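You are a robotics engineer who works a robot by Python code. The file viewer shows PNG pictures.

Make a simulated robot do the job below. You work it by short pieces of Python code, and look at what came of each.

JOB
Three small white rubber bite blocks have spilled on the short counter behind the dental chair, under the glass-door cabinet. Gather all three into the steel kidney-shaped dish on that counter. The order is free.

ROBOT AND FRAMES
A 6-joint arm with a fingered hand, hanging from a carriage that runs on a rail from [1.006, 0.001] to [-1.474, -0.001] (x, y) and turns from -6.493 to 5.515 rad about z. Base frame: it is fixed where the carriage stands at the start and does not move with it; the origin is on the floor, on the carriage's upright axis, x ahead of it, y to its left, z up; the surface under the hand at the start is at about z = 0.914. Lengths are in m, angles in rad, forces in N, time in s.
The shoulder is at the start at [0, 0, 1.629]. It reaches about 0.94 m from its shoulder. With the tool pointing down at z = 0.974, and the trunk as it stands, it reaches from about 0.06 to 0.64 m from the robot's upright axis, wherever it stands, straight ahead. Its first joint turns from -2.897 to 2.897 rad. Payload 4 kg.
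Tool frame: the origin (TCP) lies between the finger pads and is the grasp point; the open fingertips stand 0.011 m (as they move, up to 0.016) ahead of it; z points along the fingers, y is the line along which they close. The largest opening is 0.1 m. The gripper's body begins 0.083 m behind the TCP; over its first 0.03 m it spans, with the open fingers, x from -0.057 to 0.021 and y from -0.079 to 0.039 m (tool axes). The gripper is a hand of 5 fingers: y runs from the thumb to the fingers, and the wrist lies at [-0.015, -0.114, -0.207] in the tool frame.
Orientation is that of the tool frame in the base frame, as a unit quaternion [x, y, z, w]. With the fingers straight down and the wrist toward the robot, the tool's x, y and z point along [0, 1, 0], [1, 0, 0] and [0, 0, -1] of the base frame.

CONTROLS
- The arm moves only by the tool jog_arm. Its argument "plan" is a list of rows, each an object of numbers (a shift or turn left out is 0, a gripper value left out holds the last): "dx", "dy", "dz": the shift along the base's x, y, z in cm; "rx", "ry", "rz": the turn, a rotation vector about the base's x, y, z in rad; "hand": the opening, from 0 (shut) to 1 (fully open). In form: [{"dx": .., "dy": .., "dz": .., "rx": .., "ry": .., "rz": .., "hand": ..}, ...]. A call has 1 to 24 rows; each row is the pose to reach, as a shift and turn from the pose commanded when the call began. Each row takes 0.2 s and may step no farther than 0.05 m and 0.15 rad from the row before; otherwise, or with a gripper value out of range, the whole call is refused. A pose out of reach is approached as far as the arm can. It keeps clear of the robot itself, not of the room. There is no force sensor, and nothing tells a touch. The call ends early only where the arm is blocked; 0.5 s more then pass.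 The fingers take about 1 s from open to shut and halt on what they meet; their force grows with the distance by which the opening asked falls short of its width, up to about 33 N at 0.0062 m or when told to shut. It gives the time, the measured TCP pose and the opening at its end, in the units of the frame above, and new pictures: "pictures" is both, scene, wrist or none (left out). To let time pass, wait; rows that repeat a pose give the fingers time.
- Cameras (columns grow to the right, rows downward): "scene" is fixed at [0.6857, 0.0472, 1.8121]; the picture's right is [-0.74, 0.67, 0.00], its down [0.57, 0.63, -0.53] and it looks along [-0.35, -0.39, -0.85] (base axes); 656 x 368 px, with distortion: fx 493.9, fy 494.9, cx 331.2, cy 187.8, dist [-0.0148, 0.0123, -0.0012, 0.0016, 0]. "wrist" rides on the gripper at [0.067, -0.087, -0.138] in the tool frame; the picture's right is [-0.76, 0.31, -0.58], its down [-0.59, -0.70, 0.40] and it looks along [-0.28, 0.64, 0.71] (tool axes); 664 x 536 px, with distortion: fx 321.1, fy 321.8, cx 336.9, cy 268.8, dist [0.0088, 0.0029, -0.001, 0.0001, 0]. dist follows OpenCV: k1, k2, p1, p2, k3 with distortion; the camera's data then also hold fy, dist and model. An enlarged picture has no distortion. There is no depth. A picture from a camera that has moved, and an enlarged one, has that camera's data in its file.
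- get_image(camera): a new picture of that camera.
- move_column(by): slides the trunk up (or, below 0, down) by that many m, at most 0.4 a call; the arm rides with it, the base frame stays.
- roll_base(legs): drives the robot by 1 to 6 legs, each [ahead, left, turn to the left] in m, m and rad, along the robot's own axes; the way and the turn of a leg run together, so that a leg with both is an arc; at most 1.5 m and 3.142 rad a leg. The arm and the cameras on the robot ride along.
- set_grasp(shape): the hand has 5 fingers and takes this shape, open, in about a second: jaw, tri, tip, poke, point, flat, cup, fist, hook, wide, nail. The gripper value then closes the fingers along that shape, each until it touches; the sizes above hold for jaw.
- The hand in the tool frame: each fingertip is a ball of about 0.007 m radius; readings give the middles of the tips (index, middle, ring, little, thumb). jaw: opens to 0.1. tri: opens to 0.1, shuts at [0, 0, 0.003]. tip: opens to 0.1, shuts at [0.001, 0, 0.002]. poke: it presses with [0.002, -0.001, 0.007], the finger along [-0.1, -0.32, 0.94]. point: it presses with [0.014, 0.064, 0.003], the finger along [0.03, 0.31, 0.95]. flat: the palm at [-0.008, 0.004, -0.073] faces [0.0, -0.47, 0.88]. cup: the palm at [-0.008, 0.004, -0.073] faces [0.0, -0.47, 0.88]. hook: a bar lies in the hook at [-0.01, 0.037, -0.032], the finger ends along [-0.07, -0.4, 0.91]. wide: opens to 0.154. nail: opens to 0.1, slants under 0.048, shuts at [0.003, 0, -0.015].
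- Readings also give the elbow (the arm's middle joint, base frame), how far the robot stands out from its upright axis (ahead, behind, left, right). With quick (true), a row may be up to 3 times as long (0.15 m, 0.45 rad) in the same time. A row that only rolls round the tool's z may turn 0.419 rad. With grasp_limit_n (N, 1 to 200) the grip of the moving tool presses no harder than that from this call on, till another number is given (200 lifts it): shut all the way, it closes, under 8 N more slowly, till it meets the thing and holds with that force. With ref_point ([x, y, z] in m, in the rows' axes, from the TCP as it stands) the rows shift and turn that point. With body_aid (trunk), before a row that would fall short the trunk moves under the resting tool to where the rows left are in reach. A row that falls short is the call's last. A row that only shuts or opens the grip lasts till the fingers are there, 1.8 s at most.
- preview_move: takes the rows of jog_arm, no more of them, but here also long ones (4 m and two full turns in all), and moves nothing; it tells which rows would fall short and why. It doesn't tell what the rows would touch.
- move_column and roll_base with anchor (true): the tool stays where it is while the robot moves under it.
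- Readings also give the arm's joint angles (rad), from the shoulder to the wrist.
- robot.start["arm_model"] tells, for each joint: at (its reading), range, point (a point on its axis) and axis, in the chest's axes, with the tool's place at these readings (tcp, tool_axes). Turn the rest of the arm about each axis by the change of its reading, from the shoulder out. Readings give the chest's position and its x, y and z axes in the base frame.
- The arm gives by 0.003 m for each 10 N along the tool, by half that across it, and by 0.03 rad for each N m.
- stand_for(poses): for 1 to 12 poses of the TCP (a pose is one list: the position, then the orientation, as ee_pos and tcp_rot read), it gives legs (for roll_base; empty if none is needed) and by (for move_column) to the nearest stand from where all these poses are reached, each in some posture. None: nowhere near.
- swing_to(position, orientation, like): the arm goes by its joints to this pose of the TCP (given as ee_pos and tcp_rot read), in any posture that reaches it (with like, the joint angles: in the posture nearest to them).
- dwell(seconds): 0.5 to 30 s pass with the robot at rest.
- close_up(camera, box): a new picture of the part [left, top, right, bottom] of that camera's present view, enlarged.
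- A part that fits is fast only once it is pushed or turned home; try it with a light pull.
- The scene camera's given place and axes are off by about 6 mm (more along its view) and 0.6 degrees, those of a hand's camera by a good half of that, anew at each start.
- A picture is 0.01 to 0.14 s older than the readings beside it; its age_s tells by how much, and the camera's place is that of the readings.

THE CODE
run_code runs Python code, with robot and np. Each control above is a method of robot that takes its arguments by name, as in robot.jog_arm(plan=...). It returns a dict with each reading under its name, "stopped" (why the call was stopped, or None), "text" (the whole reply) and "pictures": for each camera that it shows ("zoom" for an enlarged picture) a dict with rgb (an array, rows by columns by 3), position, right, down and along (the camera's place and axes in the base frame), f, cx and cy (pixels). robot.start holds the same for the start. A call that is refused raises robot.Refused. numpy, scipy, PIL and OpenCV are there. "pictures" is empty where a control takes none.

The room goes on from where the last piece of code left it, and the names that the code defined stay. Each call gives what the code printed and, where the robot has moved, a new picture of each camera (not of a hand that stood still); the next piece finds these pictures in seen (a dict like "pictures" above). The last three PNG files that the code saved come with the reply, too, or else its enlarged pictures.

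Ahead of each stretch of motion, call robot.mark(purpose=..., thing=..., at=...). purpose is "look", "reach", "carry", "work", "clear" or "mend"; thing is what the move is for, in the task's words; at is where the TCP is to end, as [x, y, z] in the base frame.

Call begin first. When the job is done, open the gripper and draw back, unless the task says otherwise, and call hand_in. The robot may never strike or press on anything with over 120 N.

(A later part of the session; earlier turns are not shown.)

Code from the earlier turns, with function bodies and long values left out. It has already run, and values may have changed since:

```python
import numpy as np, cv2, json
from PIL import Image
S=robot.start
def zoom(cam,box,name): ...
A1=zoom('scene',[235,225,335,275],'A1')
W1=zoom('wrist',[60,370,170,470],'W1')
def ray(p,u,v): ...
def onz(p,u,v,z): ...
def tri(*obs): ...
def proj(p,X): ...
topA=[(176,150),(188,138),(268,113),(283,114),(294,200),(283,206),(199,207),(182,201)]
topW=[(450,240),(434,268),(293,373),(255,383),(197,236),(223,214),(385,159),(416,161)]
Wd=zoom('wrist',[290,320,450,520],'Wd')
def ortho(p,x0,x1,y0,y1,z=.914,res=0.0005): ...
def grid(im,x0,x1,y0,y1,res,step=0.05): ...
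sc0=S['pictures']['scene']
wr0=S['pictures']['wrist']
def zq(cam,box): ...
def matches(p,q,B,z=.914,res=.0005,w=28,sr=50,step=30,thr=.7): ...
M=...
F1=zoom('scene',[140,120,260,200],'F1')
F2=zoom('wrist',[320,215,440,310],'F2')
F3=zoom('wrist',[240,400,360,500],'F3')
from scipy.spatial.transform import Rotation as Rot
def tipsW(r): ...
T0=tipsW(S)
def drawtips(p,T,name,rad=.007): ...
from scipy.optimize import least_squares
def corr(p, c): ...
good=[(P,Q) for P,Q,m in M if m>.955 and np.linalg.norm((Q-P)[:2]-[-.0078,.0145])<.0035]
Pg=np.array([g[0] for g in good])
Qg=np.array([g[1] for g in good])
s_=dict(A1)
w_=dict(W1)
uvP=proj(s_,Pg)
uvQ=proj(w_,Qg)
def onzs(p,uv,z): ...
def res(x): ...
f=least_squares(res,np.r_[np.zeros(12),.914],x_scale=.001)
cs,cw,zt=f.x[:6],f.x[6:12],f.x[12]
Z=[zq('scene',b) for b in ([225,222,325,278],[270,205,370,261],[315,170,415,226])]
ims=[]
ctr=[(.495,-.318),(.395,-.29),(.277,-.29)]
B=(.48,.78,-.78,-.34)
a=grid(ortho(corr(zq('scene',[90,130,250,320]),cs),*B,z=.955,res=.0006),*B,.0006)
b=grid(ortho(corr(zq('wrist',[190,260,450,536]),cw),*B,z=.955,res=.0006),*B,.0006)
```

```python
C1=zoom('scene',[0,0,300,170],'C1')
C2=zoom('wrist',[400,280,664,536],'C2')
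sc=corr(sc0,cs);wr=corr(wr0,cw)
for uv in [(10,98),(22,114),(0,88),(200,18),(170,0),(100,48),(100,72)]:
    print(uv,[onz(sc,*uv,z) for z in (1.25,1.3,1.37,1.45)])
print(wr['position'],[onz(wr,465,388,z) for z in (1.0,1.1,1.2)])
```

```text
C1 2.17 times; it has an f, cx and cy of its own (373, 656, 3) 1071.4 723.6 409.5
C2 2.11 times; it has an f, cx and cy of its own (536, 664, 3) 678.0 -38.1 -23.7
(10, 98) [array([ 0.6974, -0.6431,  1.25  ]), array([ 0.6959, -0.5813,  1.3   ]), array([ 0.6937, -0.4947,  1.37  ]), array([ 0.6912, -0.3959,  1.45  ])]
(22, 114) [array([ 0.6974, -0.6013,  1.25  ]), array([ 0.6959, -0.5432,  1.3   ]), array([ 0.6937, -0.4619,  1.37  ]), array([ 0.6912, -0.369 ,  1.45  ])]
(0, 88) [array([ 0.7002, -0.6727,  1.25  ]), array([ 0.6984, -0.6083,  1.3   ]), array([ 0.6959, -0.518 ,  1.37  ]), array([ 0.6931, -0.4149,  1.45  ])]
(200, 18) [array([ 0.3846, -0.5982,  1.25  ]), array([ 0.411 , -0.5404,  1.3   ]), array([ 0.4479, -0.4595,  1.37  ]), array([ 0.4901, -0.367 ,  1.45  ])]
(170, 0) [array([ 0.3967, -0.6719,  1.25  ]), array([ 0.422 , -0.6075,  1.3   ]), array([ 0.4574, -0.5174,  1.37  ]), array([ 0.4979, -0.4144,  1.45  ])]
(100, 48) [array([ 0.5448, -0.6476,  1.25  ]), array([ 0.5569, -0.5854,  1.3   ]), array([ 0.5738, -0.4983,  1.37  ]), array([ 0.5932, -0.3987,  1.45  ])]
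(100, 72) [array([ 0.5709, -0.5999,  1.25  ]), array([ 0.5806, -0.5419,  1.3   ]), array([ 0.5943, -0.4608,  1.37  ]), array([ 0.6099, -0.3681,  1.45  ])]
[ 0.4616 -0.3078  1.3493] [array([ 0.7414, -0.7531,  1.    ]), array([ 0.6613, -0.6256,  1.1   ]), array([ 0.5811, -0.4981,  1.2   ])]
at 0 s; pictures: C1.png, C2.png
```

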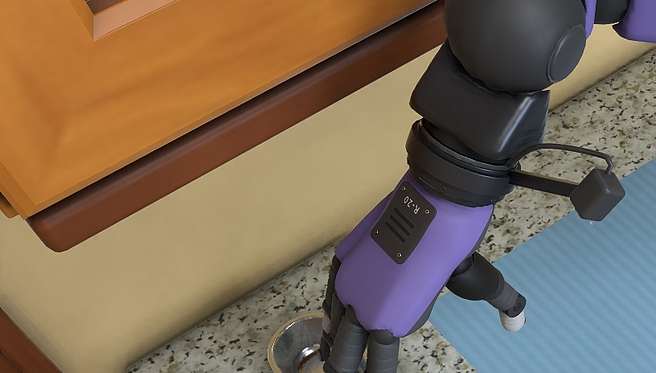

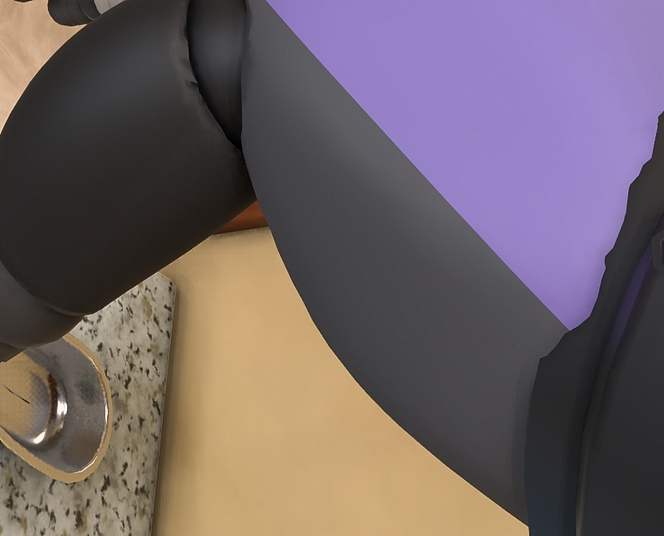

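```python
AM=S['arm_model'];q0=np.array(AM['at']);PT=np.array(AM['point']);AX=np.array(AM['axis']);RG=np.array(AM['range'])
R0=np.array(AM['tool_axes']).T;R0=Rot.from_matrix(R0).as_matrix();tcp0=np.array(AM['tcp'])
J=[0,1,3,4,5,6]
def fk(q,chest):
    R=np.eye(3);t=np.array(chest,float);pts=[];axs=[]
    for i in J:
        pts.append(R@PT[i]+t);axs.append(R@AX[i])
        Ri=Rot.from_rotvec(AX[i]/np.linalg.norm(AX[i])*(q[i]-q0[i])).as_matrix()
        t=t+R@(PT[i]-Ri@PT[i]);R=R@Ri
    return R@tcp0+t,R@R0,np.array(pts),np.array(axs)
def ik(p,R,chest,qi):
    def r(x):
        q=np.zeros(7);q[J]=x;a,b,_,_=fk(q,chest)
        return np.r_[a-p,.2*Rot.from_matrix(b@R.T).as_rotvec()]
    f=least_squares(r,np.clip(qi[J],RG[J,0]+1e-4,RG[J,1]-1e-4),bounds=(RG[J,0],RG[J,1]))
    q=np.zeros(7);q[J]=f.x;return q,np.linalg.norm(f.fun)
def Rdown(deg):
    a=np.radians(deg);y=np.array([np.cos(a),np.sin(a),0]);z=np.array([0,0,-1.]);return np.stack([np.cross(y,z),y,z],1)
cands={'start':([.5477,-.3728,1.2111],0),'b1a':([.4957,-.319,.934],-122),'b1p':([.4957,-.319,.934],-32),'b2a':([.4037,-.2845,.934],-59),'b2p':([.4037,-.2845,.934],-149),'b3a':([.2831,-.285,.934],-20),'b3p':([.2831,-.285,.934],-110),
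'dA':([.573,-.62,.936],-100),'dM':([.598,-.562,.936],-127),'dB':([.65,-.53,.936],-155),'dB2':([.65,-.53,.936],25),'dM2':([.598,-.562,.936],53)}
for cx in (0.3,.45,.6):
  for cz in (1.63,1.53):
    print('carriage',cx,cz)
    for k,(p,a) in cands.items():
        az=np.arctan2(p[1],p[0]-cx)
        qi=np.array([-az,.5,0,.9,0,-.8,0]);q,e=ik(np.array(p),Rdown(a),[cx,0,cz],qi)
        pts=fk(q,[cx,0,cz])[2]
        print('  ',k,np.round(q[J],2),round(e,3),'elbow',np.round(pts[2],2),'j5',np.round(pts[3],2),'w',np.round(pts[4],2))
B=(.5,.74,-.72,-.48)
a=grid(ortho(corr(zq('scene',[95,135,185,260]),cs),*B,z=.917,res=.0004),*B,.0004,.02)
b=grid(ortho(corr(Wd,cw),*B,z=.917,res=.0004),*B,.0004,.02)
Image.fromarray(np.hstack([a,b])).save('dishfloor.png')
```

```text
1.69  0.43 -0.64  0.22] 0.0 elbow [0.27 0.12 1.28] j5 [ 0.32 -0.1   1.16] w [ 0.31 -0.17  1.14]
   dA [ 1.05  0.75  0.21  0.34 -0.32  0.46] 0.05 elbow [ 0.44 -0.24  1.38] j5 [ 0.53 -0.4   1.21] w [ 0.54 -0.47  1.17]
   dM [ 0.88  0.76  0.18  0.6  -0.51  0.88] 0.056 elbow [ 0.48 -0.22  1.39] j5 [ 0.59 -0.36  1.21] w [ 0.59 -0.43  1.17]
   dB [ 0.78  0.82  0.14  0.66 -0.75  1.37] 0.09 elbow [ 0.51 -0.21  1.4 ] j5 [ 0.64 -0.34  1.23] w [ 0.64 -0.41  1.19]
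   dB2 [ 1.19  0.8   0.17 -0.61 -0.6  -1.13] 0.086 elbow [ 0.41 -0.27  1.4 ] j5 [ 0.48 -0.44  1.23] w [ 0.54 -0.48  1.19]
   dM2 [ 1.25  0.85  0.14 -0.6  -0.84 -1.65] 0.117 elbow [ 0.4  -0.29  1.41] j5 [ 0.46 -0.47  1.25] w [ 0.52 -0.5   1.21]
carriage 0.3 1.53
   start [ 0.96  0.28  2.19  0.84 -2.01 -1.57] 0.058 elbow [ 0.38 -0.11  1.18] j5 [ 0.49 -0.27  1.36] w [ 0.46 -0.33  1.4 ]
   b1a [ 0.52 -0.01  1.6   1.47 -0.94  0.1 ] 0.026 elbow [ 0.33 -0.02  1.16] j5 [ 0.55 -0.14  1.13] w [ 0.52 -0.21  1.13]
   b1p [ 1.48 -0.14  1.78 -1.   -0.97  0.1 ] 0.0 elbow [0.3  0.02 1.16] j5 [ 0.32 -0.24  1.14] w [ 0.39 -0.27  1.14]
   b2a [ 1.64 -0.43  2.01 -0.61 -0.93  0.  ] 0.0 elbow [0.31 0.12 1.18] j5 [ 0.29 -0.13  1.14] w [ 0.33 -0.19  1.14]
   b2p [ 0.67 -0.2   1.76  1.47 -1.01  0.39] 0.063 elbow [0.27 0.02 1.16] j5 [ 0.47 -0.13  1.12] w [ 0.42 -0.2   1.12]
   b3a [ 2.2  -0.18  1.76 -1.47 -1.   -0.32] 0.058 elbow [0.32 0.02 1.16] j5 [ 0.17 -0.18  1.12] w [ 0.23 -0.23  1.12]
   b3p [ 1.24 -0.5   2.04  0.66 -0.91  0.03] 0.0 elbow [0.25 0.14 1.19] j5 [ 0.33 -0.1   1.14] w [ 0.31 -0.17  1.14]
   dA [ 1.    0.86  0.26  0.5  -0.55  0.35] 0.0 elbow [ 0.46 -0.26  1.32] j5 [ 0.58 -0.43  1.17] w [ 0.58 -0.5   1.14]
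   dM [ 0.83  0.92  0.12  0.81 -0.66  0.74] 0.014 elbow [ 0.51 -0.23  1.33] j5 [ 0.65 -0.38  1.18] w [ 0.64 -0.45  1.15]
   dB [ 0.74  0.98  0.06  0.87 -0.86  1.2 ] 0.056 elbow [ 0.54 -0.22  1.35] j5 [ 0.69 -0.35  1.19] w [ 0.68 -0.43  1.17]
   dB2 [ 1.23  0.96  0.11 -0.81 -0.73 -0.98] 0.05 elbow [ 0.41 -0.31  1.35] j5 [ 0.47 -0.5   1.19] w [ 0.54 -0.52  1.17]
   dM2 [ 1.28  1.01  0.05 -0.79 -0.95 -1.49] 0.085 elbow [ 0.4  -0.32  1.37] j5 [ 0.46 -0.51  1.21] w [ 0.52 -0.54  1.19]
carriage 0.45 1.63
   start [ 1.26  0.09  2.14  1.   -2.01 -2.07] 0.064 elbow [ 0.47 -0.07  1.26] j5 [ 0.54 -0.28  1.39] w [ 0.49 -0.33  1.41]
   b1a [ 0.88 -0.23  1.51  0.95 -0.79  0.39] 0.0 elbow [0.42 0.04 1.26] j5 [ 0.56 -0.14  1.15] w [ 0.54 -0.21  1.14]
   b1p [ 2.04 -0.08  1.36 -1.14 -0.85 -0.44] 0.0 elbow [ 0.45 -0.01  1.26] j5 [ 0.34 -0.21  1.15] w [ 0.39 -0.27  1.14]
   b2a [ 2.42 -0.23  1.51 -1.06 -0.82 -0.43] 0.0 elbow [0.49 0.03 1.26] j5 [ 0.31 -0.12  1.15] w [ 0.33 -0.19  1.14]
   b2p [ 1.03 -0.23  1.5   1.19 -0.87  0.48] 0.0 elbow [0.42 0.04 1.26] j5 [ 0.54 -0.15  1.15] w [ 0.49 -0.21  1.14]
   b3a [ 2.6   0.36  0.71 -1.47 -1.08 -0.91] 0.001 elbow [ 0.31 -0.09  1.3 ] j5 [ 0.14 -0.19  1.14] w [ 0.17 -0.26  1.14]
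   b3p [ 2.38 -0.31  1.61 -0.35 -0.67 -0.15] 0.0 elbow [0.51 0.05 1.27] j5 [ 0.34 -0.1   1.16] w [ 0.31 -0.17  1.14]
   dA [ 1.29  0.71  0.21  0.27 -0.3   0.29] 0.012 elbow [ 0.53 -0.26  1.37] j5 [ 0.57 -0.43  1.19] w [ 0.57 -0.49  1.15]
   dM [ 1.07  0.71  0.18  0.63 -0.47  0.72] 0.011 elbow [ 0.58 -0.24  1.37] j5 [ 0.66 -0.39  1.19] w [ 0.64 -0.45  1.15]
   dB [ 0.94  0.77  0.12  0.77 -0.7   1.17] 0.042 elbow [ 0.62 -0.23  1.39] j5 [ 0.72 -0.37  1.2 ] w [ 0.7  -0.43  1.17]
   dB2 [ 1.46  0.8   0.12 -0.73 -0.74 -1.31] 0.064 elbow [ 0.48 -0.29  1.4 ] j5 [ 0.5  -0.47  1.22] w [ 0.56 -0.51  1.18]
   dM2 [ 1.47  0.85  0.1  -0.62 -0.99 -1.87] 0.096 elbow [ 0.48 -0.3   1.41] j5 [ 0.5  -0.48  1.24] w [ 0.55 -0.53  1.2 ]
carriage 0.45 1.53
   start [ 1.24  0.09  2.39  0.79 -2.01 -1.76] 0.098 elbow [ 0.47 -0.07  1.16] j5 [ 0.53 -0.24  1.34] w [ 0.49 -0.29  1.38]
   b1a [ 0.82 -0.22  1.86  1.4  -0.94 -0.12] 0.0 elbow [0.42 0.03 1.16] j5 [ 0.59 -0.15  1.14] w [ 0.54 -0.21  1.14]
   b1p [ 2.04 -0.11  1.75 -1.47 -0.94  0.02] 0.015 elbow [0.45 0.   1.16] j5 [ 0.34 -0.22  1.13] w [ 0.4  -0.26  1.14]
   b2a [ 2.45 -0.24  1.87 -1.47 -0.94  0.07] 0.006 elbow [0.49 0.03 1.16] j5 [ 0.3  -0.13  1.14] w [ 0.34 -0.19  1.14]
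   b2p [ 1.06 -0.29  1.89  1.47 -0.94  0.04] 0.018 elbow [0.42 0.06 1.16] j5 [ 0.54 -0.16  1.13] w [ 0.48 -0.2   1.13]
   b3a [ 2.5   0.07  1.43 -1.47 -1.09 -0.62] 0.089 elbow [ 0.4  -0.04  1.16] j5 [ 0.2  -0.18  1.1 ] w [ 0.24 -0.25  1.1 ]
   b3p [ 2.44 -0.37  1.96 -0.54 -0.95  0.02] 0.0 elbow [0.52 0.06 1.17] j5 [ 0.33 -0.1   1.14] w [ 0.31 -0.17  1.14]
   dA [ 1.26  0.48  0.97  0.42 -0.82  0.08] 0.0 elbow [ 0.51 -0.2   1.22] j5 [ 0.59 -0.43  1.15] w [ 0.58 -0.5   1.14]
   dM [ 1.02  0.53  0.87  1.01 -0.85  0.24] 0.0 elbow [ 0.56 -0.19  1.23] j5 [ 0.69 -0.39  1.15] w [ 0.65 -0.46  1.14]
   dB [ 0.89  0.94  0.03  1.02 -0.83  0.98] 0.007 elbow [ 0.65 -0.25  1.34] j5 [ 0.77 -0.39  1.17] w [ 0.74 -0.46  1.15]
   dB2 [ 1.49  0.97  0.03 -0.96 -0.86 -1.12] 0.031 elbow [ 0.47 -0.33  1.35] j5 [ 0.49 -0.52  1.18] w [ 0.56 -0.55  1.16]
   dM2 [ 1.51  1.01  0.03 -0.87 -1.11 -1.64] 0.067 elbow [ 0.47 -0.33  1.36] j5 [ 0.48 -0.53  1.2 ] w [ 0.55 -0.57  1.18]
carriage 0.6 1.63
   start [ 1.62  0.06  2.12  0.85 -2.01 -2.28] 0.097 elbow [ 0.6  -0.06  1.26] j5 [ 0.59 -0.28  1.37] w [ 0.52 -0.32  1.4 ]
   b1a [ 1.72 -0.32  1.61  0.31 -0.66  0.14] 0.0 elbow [0.61 0.08 1.27] j5 [ 0.58 -0.15  1.16] w [ 0.54 -0.21  1.14]
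   b1p [ 2.45  0.17  1.03 -1.38 -0.95 -0.63] 0.0 elbow [ 0.52 -0.06  1.27] j5 [ 0.35 -0.2   1.15] w [ 0.39 -0.27  1.14]
   b2a [ 2.74  0.11  1.13 -1.28 -0.9  -0.54] 0.0 elbow [ 0.53 -0.03  1.27] j5 [ 0.32 -0.12  1.15] w [ 0.33 -0.19  1.14]
   b2p [ 1.86 -0.26  1.56  0.57 -0.71  0.24] 0.0 elbow [0.62 0.06 1.26] j5 [ 0.55 -0.16  1.16] w [ 0.49 -0.21  1.14]
   b3a [ 2.71  0.77  0.03 -0.9  -1.03 -1.62] 0.019 elbow [ 0.34 -0.12  1.39] j5 [ 0.2  -0.18  1.19] w [ 0.19 -0.25  1.16]
   b3p [ 2.74  0.02  1.29 -0.63 -0.72 -0.26] 0.0 elbow [ 0.56 -0.02  1.26] j5 [ 0.35 -0.11  1.16] w [ 0.31 -0.17  1.14]
   dA [ 1.6   0.66  0.31  0.09 -0.33  0.09] 0.0 elbow [ 0.59 -0.26  1.36] j5 [ 0.59 -0.44  1.19] w [ 0.58 -0.5   1.14]
   dM [ 1.36  0.45  0.68  0.58 -0.59  0.4 ] 0.0 elbow [ 0.64 -0.19  1.31] j5 [ 0.68 -0.39  1.17] w [ 0.65 -0.46  1.14]
   dB [ 1.16  0.72  0.13  0.81 -0.62  0.98] 0.008 elbow [ 0.71 -0.25  1.38] j5 [ 0.78 -0.4   1.18] w [ 0.74 -0.46  1.15]
   dB2 [ 1.72  0.81  0.08 -0.77 -0.88 -1.53] 0.06 elbow [ 0.56 -0.29  1.4 ] j5 [ 0.53 -0.46  1.22] w [ 0.58 -0.51  1.18]
   dM2 [ 1.7   0.86  0.1  -0.54 -1.12 -2.16] 0.09 elbow [ 0.56 -0.3   1.42] j5 [ 0.54 -0.48  1.24] w [ 0.57 -0.54  1.2 ]
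carriage 0.6 1.53
   start [ 1.59  0.04  2.39  0.71 -2.01 -2.03] 0.135 elbow [ 0.6  -0.05  1.16] j5 [ 0.6  -0.24  1.33] w [ 0.54 -0.28  1.37]
   b1a [ 1.67 -0.38  1.97  0.48 -0.95 -0.02] 0.0 elbow [0.61 0.1  1.17] j5 [ 0.59 -0.15  1.14] w [ 0.54 -0.21  1.14]
   b1p [ 2.39 -0.01  1.57 -1.47 -0.98 -0.3 ] 0.054 elbow [ 0.57 -0.02  1.16] j5 [ 0.39 -0.2   1.12] w [ 0.44 -0.26  1.12]
   b2a [ 2.7  -0.    1.59 -1.47 -0.95 -0.15] 0.036 elbow [ 0.57 -0.02  1.16] j5 [ 0.34 -0.12  1.13] w [ 0.37 -0.2   1.13]
   b2p [ 1.78 -0.29  1.91  0.87 -0.96 -0.06] 0.0 elbow [0.61 0.07 1.16] j5 [ 0.56 -0.18  1.14] w [ 0.49 -0.21  1.14]
   b3a [ 2.75  0.84  0.17 -1.47 -1.15 -1.06] 0.002 elbow [ 0.32 -0.11  1.31] j5 [ 0.15 -0.19  1.14] w [ 0.17 -0.26  1.14]
   b3p [ 2.8  -0.    1.64 -0.95 -0.97  0.09] 0.0 elbow [ 0.57 -0.01  1.16] j5 [ 0.33 -0.1   1.14] w [ 0.31 -0.17  1.14]
   dA [ 1.59  0.41  1.09  0.14 -0.85  0.02] 0.0 elbow [ 0.6  -0.18  1.2 ] j5 [ 0.59 -0.43  1.15] w [ 0.58 -0.5   1.14]
   dM [ 1.33  0.35  1.18  0.85 -0.9   0.06] 0.0 elbow [ 0.64 -0.16  1.19] j5 [ 0.7  -0.4   1.15] w [ 0.65 -0.46  1.14]
   dB [ 1.11  0.56  0.8   1.32 -0.9   0.34] 0.0 elbow [ 0.7  -0.21  1.24] j5 [ 0.81 -0.42  1.15] w [ 0.75 -0.47  1.14]
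   dB2 [ 1.76  0.96  0.03 -1.05 -1.   -1.27] 0.031 elbow [ 0.54 -0.32  1.35] j5 [ 0.5  -0.51  1.18] w [ 0.57 -0.55  1.16]
   dM2 [ 1.73  1.01  0.03 -0.81 -1.26 -1.9 ] 0.063 elbow [ 0.55 -0.33  1.36] j5 [ 0.52 -0.52  1.2 ] w [ 0.57 -0.58  1.18]
at 0 s; pictures: dishfloor.png
```

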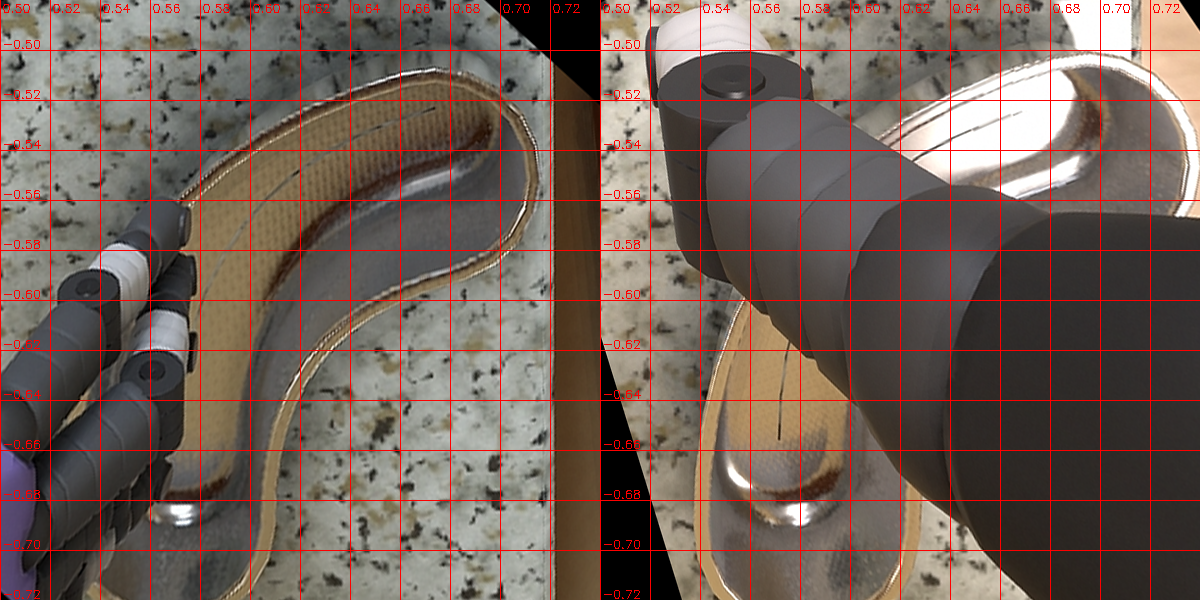

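```python
robot.mark(purpose='reach',thing='bite block',at=[0.283,-0.285,0.937])
r=robot.set_grasp(shape='tri');print(r['text'])
H1=zoom('scene',[120,80,290,210],'H1')
```

```text
clock: 0.9
ee_pos: [0.5476, -0.3728, 1.2111]
tcp_rot: [0.707, 0.707, 0.0, 0.0]
gripper_width: 0.1
shape: tri
fingertips: [[0.0091, 0.0554, 0.0003], [-0.0078, 0.0569, 0.0037], [-0.0239, -0.0154, -0.035], [-0.0351, -0.0144, -0.0421], [0.0001, -0.0584, 0.0035]]
joint angles: [0.85, 0.798, 0.0, 0.981, -1.108, -1.042, 0.309]
elbow: [0.1923, -0.2208, 1.3953]
trunk travel left (down, up): [-0.582, 0.018]
robot x, y, heading: [-0.002, 0.0009, 0.0]
stands out: [0.619, 0.1, 0.1, 0.46]
chest position: [-0.0006, -0.0007, 1.6299]
chest axes: [[1.0, 0.0, 0.0], [0.0, 1.0, 0.0], [0.0, 0.0, 1.0]]
H1 2.87 times; it has an f, cx and cy of its own (373, 656, 3) 1415.2 691.0 308.9
at 1 s; pictures: scene, wrist, H1.png
```

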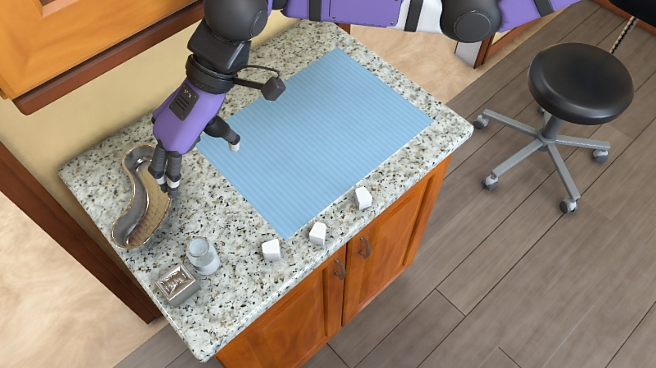

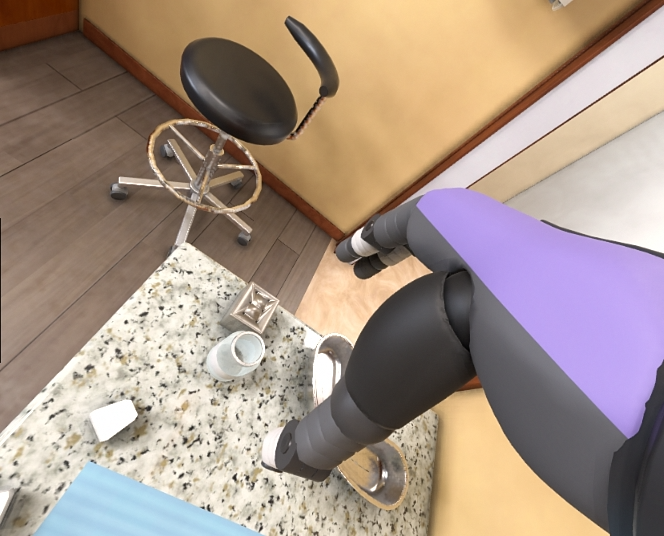

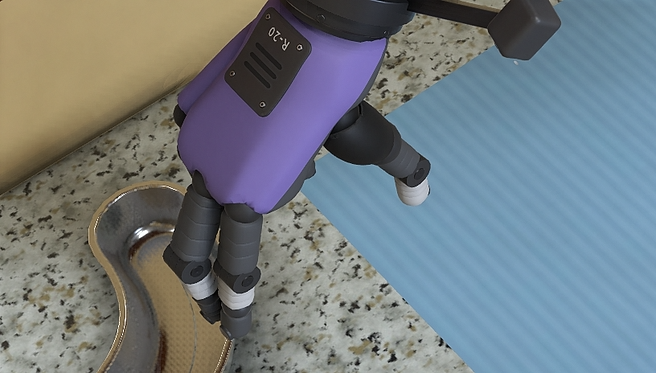

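```python
def Rtool(deg,tilt=12,pitch=0):
    return Rdown(deg)@Rot.from_euler('y',-tilt,degrees=True).as_matrix()@Rot.from_euler('x',pitch,degrees=True).as_matrix()
print(Rtool(0))
DC=np.array([.702,-.652]);DR=.131
def spot(th,dr=0): return DC+(DR+dr)*np.array([np.cos(np.radians(th)),np.sin(np.radians(th))])
blocks={1:(np.array([.4957,-.319]),-122.3),2:(np.array([.4037,-.2845]),-59.1),3:(np.array([.2831,-.285]),-20.)}
def margin(q): return np.min(np.minimum(q[J]-RG[J,0],RG[J,1]-q[J]))
def sol(p,R,cx,cz):
    az=np.arctan2(p[1],p[0]-cx)
    return ik(np.array(p),R,[cx,0,cz],np.array([-az,.3,0,1.1,0,-.8,0]))
for tilt in (12,):
 for cx in (.4,.45,.5,.55,.6):
  for cz in (1.63,1.6,1.57,1.54):
    out=[]
    for p,a in [blocks[1],blocks[2]]+[(spot(t),t+90-360) for t in (174,149,124)]:
        m=[]
        for z in (.938,1.03):
            q,e=sol([*p,z],Rtool(a,tilt),cx,cz);m.append(margin(q) if e<1e-3 else -e)
        out.append(np.round(m,2).tolist())
    print(tilt,cx,cz,out)
for cz in (1.63,1.57):
  for z in (.938,1.05): print(cz,z,sol([*blocks[3][0],z],Rtool(-20),0,cz))
```

```text
[[ 0.      1.      0.    ]
 [ 0.9781  0.     -0.2079]
 [-0.2079  0.     -0.9781]]
12 0.4 1.63 [[0.11, -0.04], [0.72, 0.55], [-0.04, 0.23], [-0.05, -0.01], [-0.07, -0.04]]
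12 0.4 1.6 [[-0.0, -0.05], [0.69, 0.45], [-0.03, 0.57], [-0.03, -0.0], [-0.06, -0.03]]
12 0.4 1.57 [[-0.02, -0.06], [0.65, 0.36], [-0.01, 0.71], [-0.02, 0.36], [-0.05, -0.02]]
12 0.4 1.54 [[-0.03, -0.07], [0.55, 0.11], [0.15, 0.62], [-0.01, 0.23], [-0.04, -0.02]]
12 0.45 1.63 [[0.2, -0.02], [0.57, 0.39], [-0.03, 0.58], [-0.04, 0.26], [-0.06, -0.02]]
12 0.45 1.6 [[0.06, -0.04], [0.54, 0.22], [-0.02, 0.76], [-0.02, 0.41], [-0.04, -0.02]]
12 0.45 1.57 [[-0.01, -0.05], [0.52, 0.0], [-0.0, 0.74], [-0.01, 0.29], [-0.03, -0.01]]
12 0.45 1.54 [[-0.02, -0.06], [0.4, -0.01], [0.57, 0.65], [0.22, 0.17], [-0.02, -0.0]]
12 0.5 1.63 [[0.33, -0.01], [0.35, 0.14], [-0.02, 0.73], [-0.03, 0.5], [-0.04, -0.01]]
12 0.5 1.6 [[0.21, -0.02], [0.32, -0.0], [-0.01, 0.87], [-0.01, 0.39], [-0.03, -0.0]]
12 0.5 1.57 [[0.07, -0.03], [0.3, -0.01], [0.49, 0.79], [0.26, 0.27], [-0.02, 0.16]]
12 0.5 1.54 [[-0.01, -0.04], [0.15, -0.03], [0.72, 0.7], [0.51, 0.15], [-0.01, -0.0]]
12 0.55 1.63 [[0.5, 0.12], [0.2, 0.0], [-0.02, 0.81], [-0.02, 0.52], [-0.03, 0.01]]
12 0.55 1.6 [[0.4, -0.0], [0.19, -0.01], [-0.0, 0.95], [-0.0, 0.41], [-0.02, 0.18]]
12 0.55 1.57 [[0.28, -0.02], [0.15, -0.03], [0.61, 0.87], [0.54, 0.29], [-0.01, 0.02]]
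12 0.55 1.54 [[0.13, -0.03], [0.0, -0.04], [0.8, 0.79], [0.52, 0.18], [-0.0, -0.01]]
12 0.6 1.63 [[0.7, 0.37], [0.11, -0.01], [-0.02, 0.86], [-0.01, 0.56], [-0.02, 0.28]]
12 0.6 1.6 [[0.62, 0.21], [0.1, -0.02], [0.34, 0.99], [0.42, 0.46], [-0.01, 0.12]]
12 0.6 1.57 [[0.52, 0.0], [0.07, -0.03], [0.67, 0.97], [0.66, 0.35], [-0.0, -0.0]]
12 0.6 1.54 [[0.38, -0.01], [-0.01, -0.05], [0.85, 0.9], [0.57, 0.23], [0.29, -0.02]]
1.63 0.938 (array([ 0.9364, -0.1557,  0.    ,  1.4858, -0.2509, -0.6653, -0.4344]), np.float64(1.2263334973249458e-09))
1.63 1.05 (array([ 0.9791, -0.2025,  0.    ,  1.8791, -0.4165, -0.9945, -0.271 ]), np.float64(6.478109224965522e-10))
1.57 0.938 (array([ 0.953 , -0.1955,  0.    ,  1.7118, -0.3141, -0.8448, -0.3664]), np.float64(1.1770323977434237e-09))
1.57 1.05 (array([ 1.0457, -0.1637,  0.    ,  2.0418, -0.7033, -1.159 , -0.0208]), np.float64(3.5827522147564095e-11))
at 1 s; pictures: none, as the robot has not moved
```

```python
RG0=RG.copy();RG[0]=[-6,6]
for tilt,pitch in ((10,0),(6,0),(10,5),(6,5)):
 for cx in (.5,.55,.6):
  for cz in (1.6,1.57,1.54):
    out=[]
    for p,a,zz in [(*blocks[1],.985),(*blocks[2],.985),(spot(174),-96,1.01),(spot(150),-115,1.01),(spot(126),-133,1.01)]:
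        m=[]
        for z in (.938,zz):
            q,e=sol([*p,z],Rtool(a,tilt,-pitch),cx,cz);m.append(margin(q) if e<1e-3 else -e)
        out.append(np.round(m,2).tolist())
    print(tilt,pitch,cx,cz,out,np.min(out))
print(Rtool(0,0,-5))
```

```text
10 0 0.5 1.6 [[0.27, 0.04], [0.37, 0.16], [-0.01, 0.82], [0.17, 0.54], [-0.01, 0.29]] -0.01
10 0 0.5 1.57 [[0.13, -0.01], [0.24, 0.0], [0.55, 0.9], [0.59, 0.44], [0.07, 0.15]] -0.01
10 0 0.5 1.54 [[-0.0, -0.02], [0.09, -0.01], [0.75, 0.82], [0.58, 0.32], [0.35, 0.02]] -0.02
10 0 0.55 1.6 [[0.47, 0.26], [0.25, 0.02], [0.28, 0.89], [0.52, 0.59], [-0.0, 0.26]] -0.0
10 0 0.55 1.57 [[0.34, 0.1], [0.11, -0.01], [0.65, 0.98], [0.71, 0.48], [0.44, 0.13]] -0.01
10 0 0.55 1.54 [[0.2, -0.01], [-0.0, -0.02], [0.83, 0.9], [0.62, 0.37], [0.31, 0.01]] -0.02
10 0 0.6 1.6 [[0.69, 0.53], [0.17, -0.01], [0.4, 0.92], [0.64, 0.66], [0.47, 0.28]] -0.01
10 0 0.6 1.57 [[0.6, 0.38], [0.03, -0.02], [0.69, 1.04], [0.77, 0.55], [0.45, 0.15]] -0.02
10 0 0.6 1.54 [[0.47, 0.19], [-0.01, -0.03], [0.87, 1.01], [0.69, 0.44], [0.33, 0.03]] -0.03
6 0 0.5 1.6 [[0.39, 0.17], [0.27, 0.04], [0.17, 0.88], [0.5, 0.61], [-0.0, 0.29]] -0.0
6 0 0.5 1.57 [[0.26, 0.0], [0.13, -0.01], [0.63, 1.0], [0.72, 0.5], [0.47, 0.16]] -0.01
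6 0 0.5 1.54 [[0.1, -0.01], [-0.0, -0.02], [0.82, 0.93], [0.64, 0.38], [0.34, 0.03]] -0.02
6 0 0.55 1.6 [[0.61, 0.42], [0.16, -0.01], [0.42, 0.93], [0.65, 0.67], [0.47, 0.29]] -0.01
6 0 0.55 1.57 [[0.5, 0.26], [0.02, -0.02], [0.7, 1.05], [0.79, 0.56], [0.46, 0.16]] -0.02
6 0 0.55 1.54 [[0.36, 0.06], [-0.01, -0.03], [0.87, 1.01], [0.7, 0.44], [0.34, 0.03]] -0.03
6 0 0.6 1.6 [[0.84, 0.69], [0.11, -0.01], [0.47, 0.95], [0.74, 0.75], [0.59, 0.32]] -0.01
6 0 0.6 1.57 [[0.75, 0.58], [-0.0, -0.03], [0.73, 1.07], [0.86, 0.65], [0.48, 0.2]] -0.03
6 0 0.6 1.54 [[0.65, 0.39], [-0.02, -0.04], [0.9, 1.0], [0.78, 0.53], [0.37, 0.07]] -0.04
10 5 0.5 1.6 [[0.24, 0.06], [0.26, 0.07], [0.17, 0.89], [0.28, 0.53], [-0.01, 0.27]] -0.01
10 5 0.5 1.57 [[0.13, -0.01], [0.14, -0.01], [0.64, 0.91], [0.63, 0.44], [-0.0, 0.14]] -0.01
10 5 0.5 1.54 [[0.0, -0.02], [0.01, -0.02], [0.83, 0.85], [0.56, 0.34], [0.32, 0.02]] -0.02
10 5 0.55 1.6 [[0.45, 0.28], [0.15, -0.0], [0.46, 0.95], [0.56, 0.58], [-0.0, 0.24]] -0.0
10 5 0.55 1.57 [[0.35, 0.15], [0.03, -0.02], [0.73, 1.01], [0.69, 0.49], [0.41, 0.13]] -0.02
10 5 0.55 1.54 [[0.23, 0.0], [-0.01, -0.03], [0.9, 0.95], [0.62, 0.39], [0.29, 0.02]] -0.03
10 5 0.6 1.6 [[0.69, 0.56], [0.1, -0.01], [0.53, 0.99], [0.68, 0.66], [0.44, 0.27]] -0.01
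10 5 0.6 1.57 [[0.61, 0.44], [-0.0, -0.02], [0.77, 1.1], [0.76, 0.58], [0.42, 0.16]] -0.02
10 5 0.6 1.54 [[0.51, 0.3], [-0.02, -0.04], [0.93, 1.06], [0.69, 0.48], [0.31, 0.05]] -0.04
6 5 0.5 1.6 [[0.35, 0.17], [0.18, -0.0], [0.42, 0.94], [0.52, 0.59], [-0.01, 0.26]] -0.01
6 5 0.5 1.57 [[0.24, 0.03], [0.06, -0.01], [0.71, 1.01], [0.7, 0.5], [0.4, 0.15]] -0.01
6 5 0.5 1.54 [[0.11, -0.01], [-0.01, -0.03], [0.88, 0.96], [0.62, 0.4], [0.31, 0.03]] -0.03
6 5 0.55 1.6 [[0.57, 0.42], [0.09, -0.01], [0.53, 0.99], [0.68, 0.66], [0.4, 0.27]] -0.01
6 5 0.55 1.57 [[0.48, 0.29], [-0.0, -0.02], [0.77, 1.11], [0.76, 0.57], [0.42, 0.16]] -0.02
6 5 0.55 1.54 [[0.37, 0.14], [-0.02, -0.04], [0.94, 1.07], [0.69, 0.47], [0.31, 0.05]] -0.04
6 5 0.6 1.6 [[0.81, 0.7], [0.05, -0.02], [0.57, 1.01], [0.77, 0.75], [0.55, 0.31]] -0.02
6 5 0.6 1.57 [[0.76, 0.6], [-0.01, -0.03], [0.8, 1.13], [0.84, 0.67], [0.45, 0.2]] -0.03
6 5 0.6 1.54 [[0.65, 0.48], [-0.02, -0.05], [0.96, 1.08], [0.78, 0.57], [0.35, 0.09]] -0.05
[[ 0.      0.9962  0.0872]
 [ 1.      0.      0.    ]
 [ 0.      0.0872 -0.9962]]
at 1 s; pictures: none, as the robot has not moved
```

```python
from scipy.spatial.transform import Slerp
from scipy.interpolate import CubicSpline, PchipInterpolator
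RG=RG0.copy()
last=r
def pose(r=None):
    r=r or last; return np.array(r['ee_pos']),Rot.from_quat(r['tcp_rot'])
def rows_for(way,vmax=.04,wmax=.12,nmin=3,start=None):
    """way: list of (pos,R or None,hand or None); smooth eased path from the present pose."""
    p0,r0=start or pose()
    P=[p0];Rs=[r0];H=[hand_now]
    for p,R,h in way:
        P.append(np.array(p,float));Rs.append(Rs[-1] if R is None else Rot.from_matrix(R));H.append(H[-1] if h is None else h)
    P=np.array(P);RV=np.array([(R*r0.inv()).as_rotvec() for R in Rs])
    d=[max(np.linalg.norm(P[i+1]-P[i])/vmax,(Rs[i+1]*Rs[i].inv()).magnitude()/wmax,.3) for i in range(len(P)-1)]
    s=np.r_[0,np.cumsum(d)]
    fp=PchipInterpolator(s,P);fr=PchipInterpolator(s,RV)
    n=max(nmin,int(np.ceil(s[-1]+1.5)))
    while True:
        w=np.ones(n);k=min(2,n//2)
        for i in range(k): w[i]=min(w[i],(i+1)/(k+.6));w[-1-i]=min(w[-1-i],(i+1)/(k+1))
        t=np.cumsum(w)/w.sum()*s[-1]
        pp=np.vstack([p0,fp(t)]);rr=Rot.from_rotvec(np.vstack([np.zeros(3),fr(t)]))
        if np.linalg.norm(np.diff(pp,axis=0),axis=1).max()<.048 and (rr[1:]*rr[:-1].inv()).magnitude().max()<.145: break
        n+=1
    rows=[]
    for ti in t:
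        dp=(fp(ti)-p0)*100;rv=fr(ti)
        rows.append(dict(dx=float(dp[0]),dy=float(dp[1]),dz=float(dp[2]),rx=float(rv[0]),ry=float(rv[1]),rz=float(rv[2]),hand=float(np.interp(ti,s,H))))
    return rows
hand_now=1.0
def show(r):
    for k in ('stopped','clock','ee_pos','tcp_rot','gripper_width','fingertips','joint angles','elbow','robot x, y, heading','chest position'): print(k,r.get(k))
def go(rows,**kw):
    global last,hand_now
    last=robot.jog_arm(plan=rows,**kw);hand_now=rows[-1].get('hand',hand_now);show(last)
    if last['stopped']: print(last['text'])
    return last
robot.mark(purpose='reach',thing='bite block',at=[0.283,-0.285,0.94])
last=robot.move_column(by=-0.045);show(last)
R3=Rtool(-20,10)
rows=rows_for([([.31,-.292,1.035],R3,.58),([.2831,-.285,.985],R3,.5)])
print(len(rows));pv=robot.preview_move(plan=rows);print(pv['text'])
```

```text
stopped None
clock 2.0
ee_pos [0.5492, -0.3722, 1.1662]
tcp_rot [0.707, 0.707, 0.0, 0.0]
gripper_width 0.1
fingertips [[0.0091, 0.0554, 0.0003], [-0.0078, 0.0569, 0.0037], [-0.0236, -0.0165, -0.041], [-0.0337, -0.0156, -0.0481], [0.0001, -0.0584, 0.0035]]
joint angles [0.848, 0.796, 0.0, 0.977, -1.101, -1.04, 0.302]
elbow [0.1917, -0.2201, 1.3531]
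robot x, y, heading [-0.002, 0.0009, 0.0]
chest position [-0.0004, -0.0002, 1.5857]
11
every row is in reach
fingertips at the last pose, as now bent (base frame): [[0.337, -0.296, 0.983], [0.333, -0.314, 0.983], [0.261, -0.295, 1.029], [0.259, -0.304, 1.038], [0.228, -0.266, 0.982]]
at 2 s; pictures: scene, wrist
```

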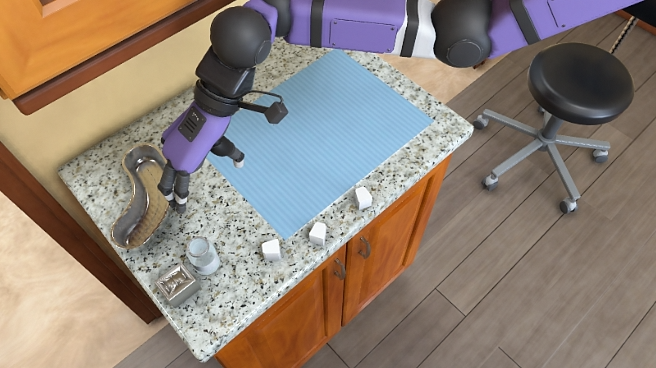

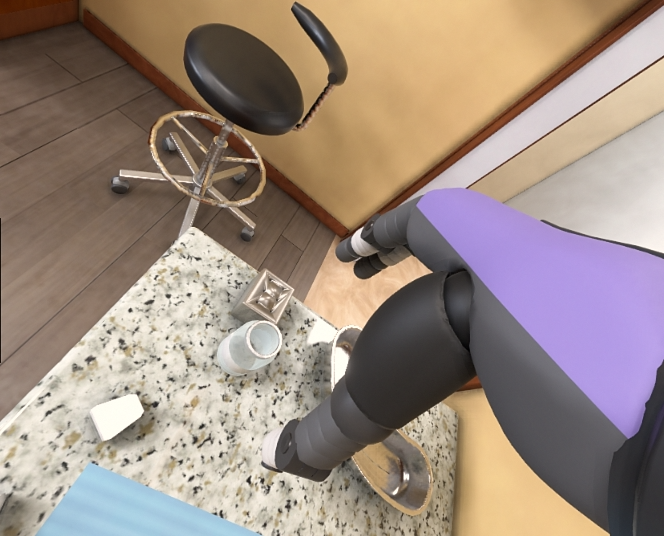

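```python
go(rows,pictures='both')
def blockpoly(c,a):
    # a: tool yaw across the block; outline of the top
    ax=np.array([-np.sin(np.radians(a)),np.cos(np.radians(a))]);ay=np.array([np.cos(np.radians(a)),np.sin(np.radians(a))])
    return ax,ay
def topview(p,c,z=.9465,h=.04):
    B=(c[0]-h,c[0]+h,c[1]-h,c[1]+h);res=h/250
    im=grid(ortho(p,*B,z=z,res=res)[:500,:500],*B,res,step=.01 if h<.06 else .02)
    cv2.drawMarker(im,(250,250),(0,160,0),cv2.MARKER_CROSS,16,2);return im
def zoom_at(cam,p,X,half):
    u,v=proj(p,X)[0];W,Hh=p['rgb'].shape[1],p['rgb'].shape[0]
    return zq(cam,[int(max(0,u-half)),int(max(0,v-half)),int(min(W,u+half)),int(min(Hh,v+half))])
wp=last['pictures']['wrist'];c=blocks[3][0]
wz=corr(zoom_at('wrist',wp,[*c,.9465],90),cw)
Image.fromarray(topview(wz,c)).save('tv.png')
drawtips(corr(zoom_at('scene',sc0,[*c,.98],50),cs),tipsW(last),'tt')
```

```text
stopped None
clock 4.7
ee_pos [0.2838, -0.2856, 0.9849]
tcp_rot [0.815, 0.573, -0.072, 0.049]
gripper_width 0.0553
fingertips [[0.008, 0.035, 0.0048], [-0.0095, 0.0296, 0.0031], [-0.0236, -0.0165, -0.041], [-0.0335, -0.0163, -0.0497], [0.0002, -0.0301, 0.001]]
joint angles [1.007, -0.182, 0.0, 1.801, -0.461, -0.951, -0.25]
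elbow [-0.0153, 0.0263, 1.2156]
robot x, y, heading [-0.002, 0.0009, 0.0]
chest position [-0.0004, -0.0002, 1.5858]
tt [250.5112 212.8566] 13.358586874680192
tt [247.2366 179.3774] 13.28701093450897
tt [327.4094  93.2675] 13.663997888698905
tt [321.5659  69.6455] 13.73455093541442
tt [357.8217 156.8325] 13.192395928767139
at 5 s; pictures: scene, wrist, tv.png, tt.png
```

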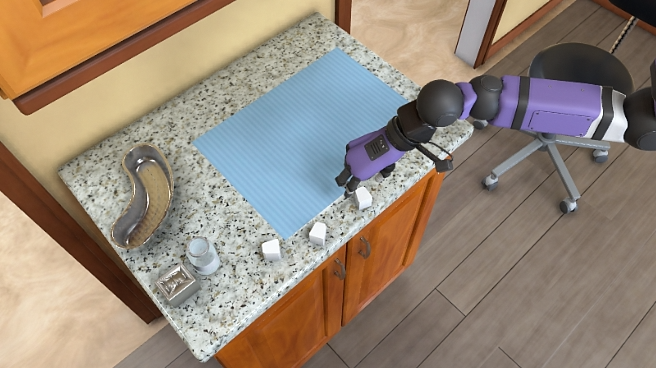

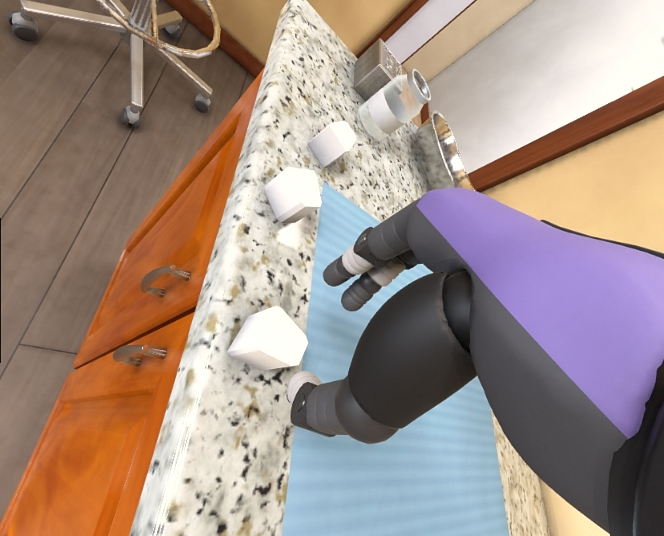

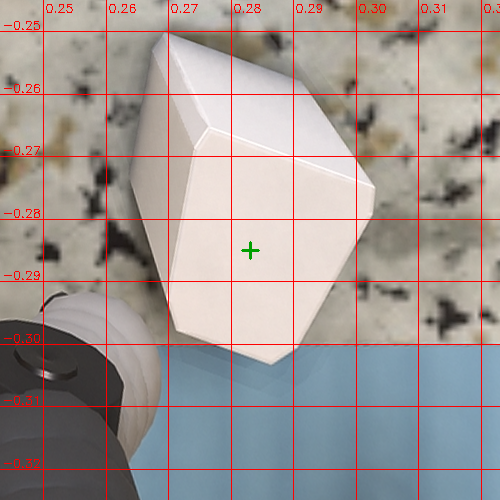

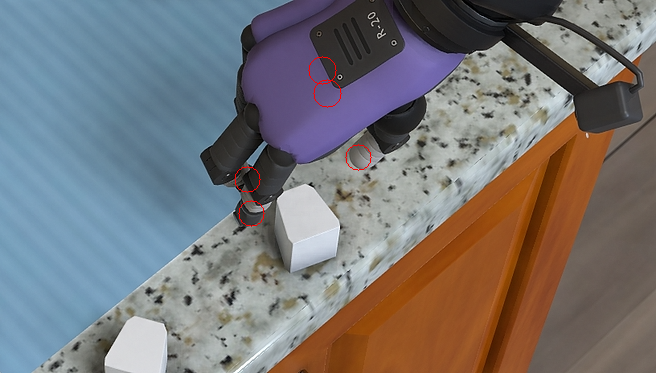

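```python
Dz=corr(zq('scene',[95,135,185,260]),cs)
B=(.5,.74,-.72,-.48)
Image.fromarray(grid(ortho(Dz,*B,z=.959,res=.0004),*B,.0004,.02)).save('dishrim.png')
rows=rows_for([([.284,-.2852,.940],R3,.5)],vmax=.025)
rows.append(dict(rows[-1]));rows.append(dict(rows[-1],hand=0.))
go(rows,grasp_limit_n=10,pictures='both')
G1=zoom('wrist',[200,240,440,460],'G1')
G2=zoom('scene',[310,140,430,230],'G2')
```

```text
stopped None
clock 7.6
ee_pos [0.2823, -0.2839, 0.9403]
tcp_rot [0.818, 0.569, -0.071, 0.052]
gripper_width 0.0236
fingertips [[0.0093, 0.0143, 0.004], [-0.0073, 0.0136, 0.0029], [-0.0248, -0.0169, -0.0433], [-0.0328, -0.0162, -0.0507], [0.0004, -0.0229, 0.002]]
joint angles [0.981, -0.183, 0.0, 1.66, -0.358, -0.813, -0.34]
elbow [-0.0169, 0.0243, 1.2162]
robot x, y, heading [-0.002, 0.0009, 0.0]
chest position [-0.0004, -0.0002, 1.5857]
G1 2.45 times; it has an f, cx and cy of its own (536, 664, 3) 785.8 373.2 70.1
G2 4.15 times; it has an f, cx and cy of its own (373, 656, 3) 2050.4 166.8 198.0
at 8 s; pictures: scene, wrist, dishrim.png, G1.png, G2.png
```

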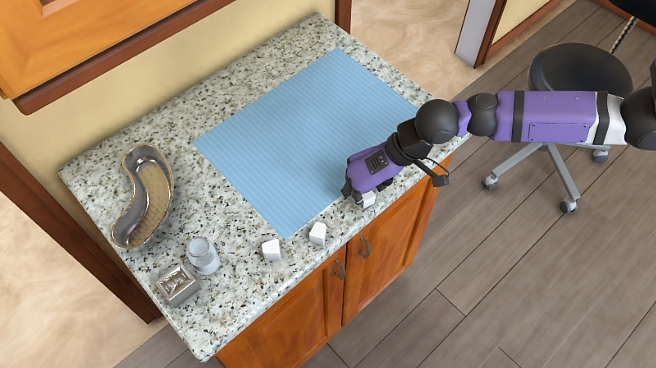

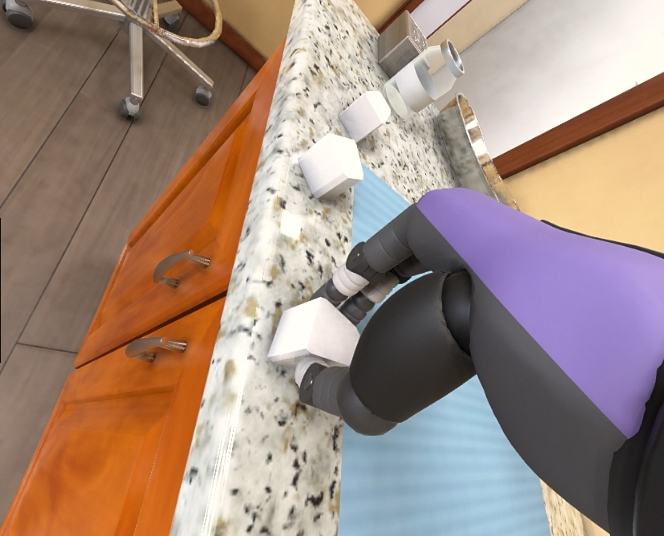

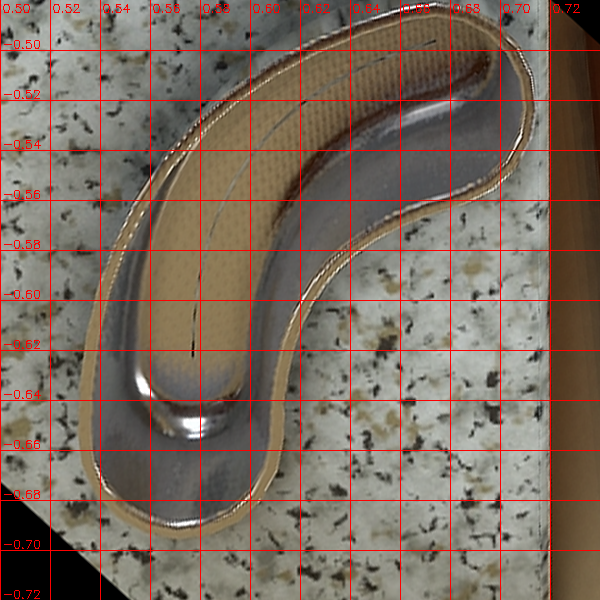

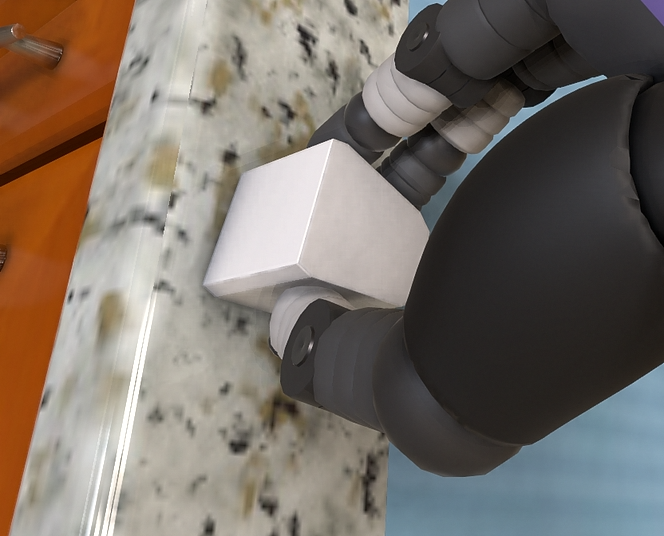

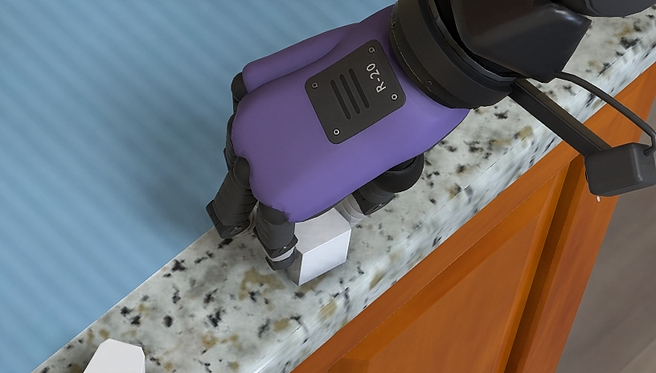

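```python
Rg=pose()[1].as_matrix();pg=pose()[0]
offs=Rg.T@(np.array([.284,-.2852,.930])-pg);print('block centre in tool',offs)
robot.mark(purpose='carry',thing='bite block',at=[0.573,-0.642,0.943])
go(rows_for([(pg+[0,0,.10],None,0.)],vmax=.035))
if last['gripper_width']>.018:
    last=robot.roll_base(legs=[[.54,0,-.75]]);print(last['text'])
```

```text
block centre in tool [0.0012 0.002  0.0103]
stopped None
clock 9.1
ee_pos [0.283, -0.2867, 1.0403]
tcp_rot [0.817, 0.569, -0.071, 0.052]
gripper_width 0.0209
fingertips [[0.0078, 0.0141, 0.004], [-0.0089, 0.0138, 0.003], [-0.023, -0.0195, -0.0537], [-0.0306, -0.0173, -0.0626], [0.0004, -0.0229, 0.002]]
joint angles [1.059, -0.171, 0.0, 1.963, -0.66, -1.087, -0.07]
elbow [-0.0143, 0.0219, 1.2124]
robot x, y, heading [-0.002, 0.0009, 0.0]
chest position [-0.0004, -0.0002, 1.5857]
clock: 12.2
ee_pos: [0.4698, -0.4021, 1.0389]
tcp_rot: [0.974, 0.21, -0.084, 0.021]
gripper_width: 0.0209
shape: tri
fingertips: [[0.0078, 0.0141, 0.004], [-0.0089, 0.014, 0.0036], [-0.023, -0.0195, -0.0537], [-0.0306, -0.0173, -0.0626], [-0.0009, -0.023, 0.0021]]
joint angles: [1.059, -0.169, 0.0, 1.962, -0.663, -1.087, -0.068]
elbow: [0.4835, 0.0276, 1.2113]
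trunk travel left (down, up): [-0.538, 0.062]
robot x, y, heading: [0.473, -0.0023, -0.791]
stands out: [0.331, 0.096, 0.097, 0.338]
chest position: [0.4749, -0.0002, 1.5858]
chest axes: [[0.7027, -0.7115, -0.0001], [0.7115, 0.7027, 0.0], [0.0001, 0.0, 1.0]]
cut short: leg 1
at 12 s; pictures: scene, wrist
```

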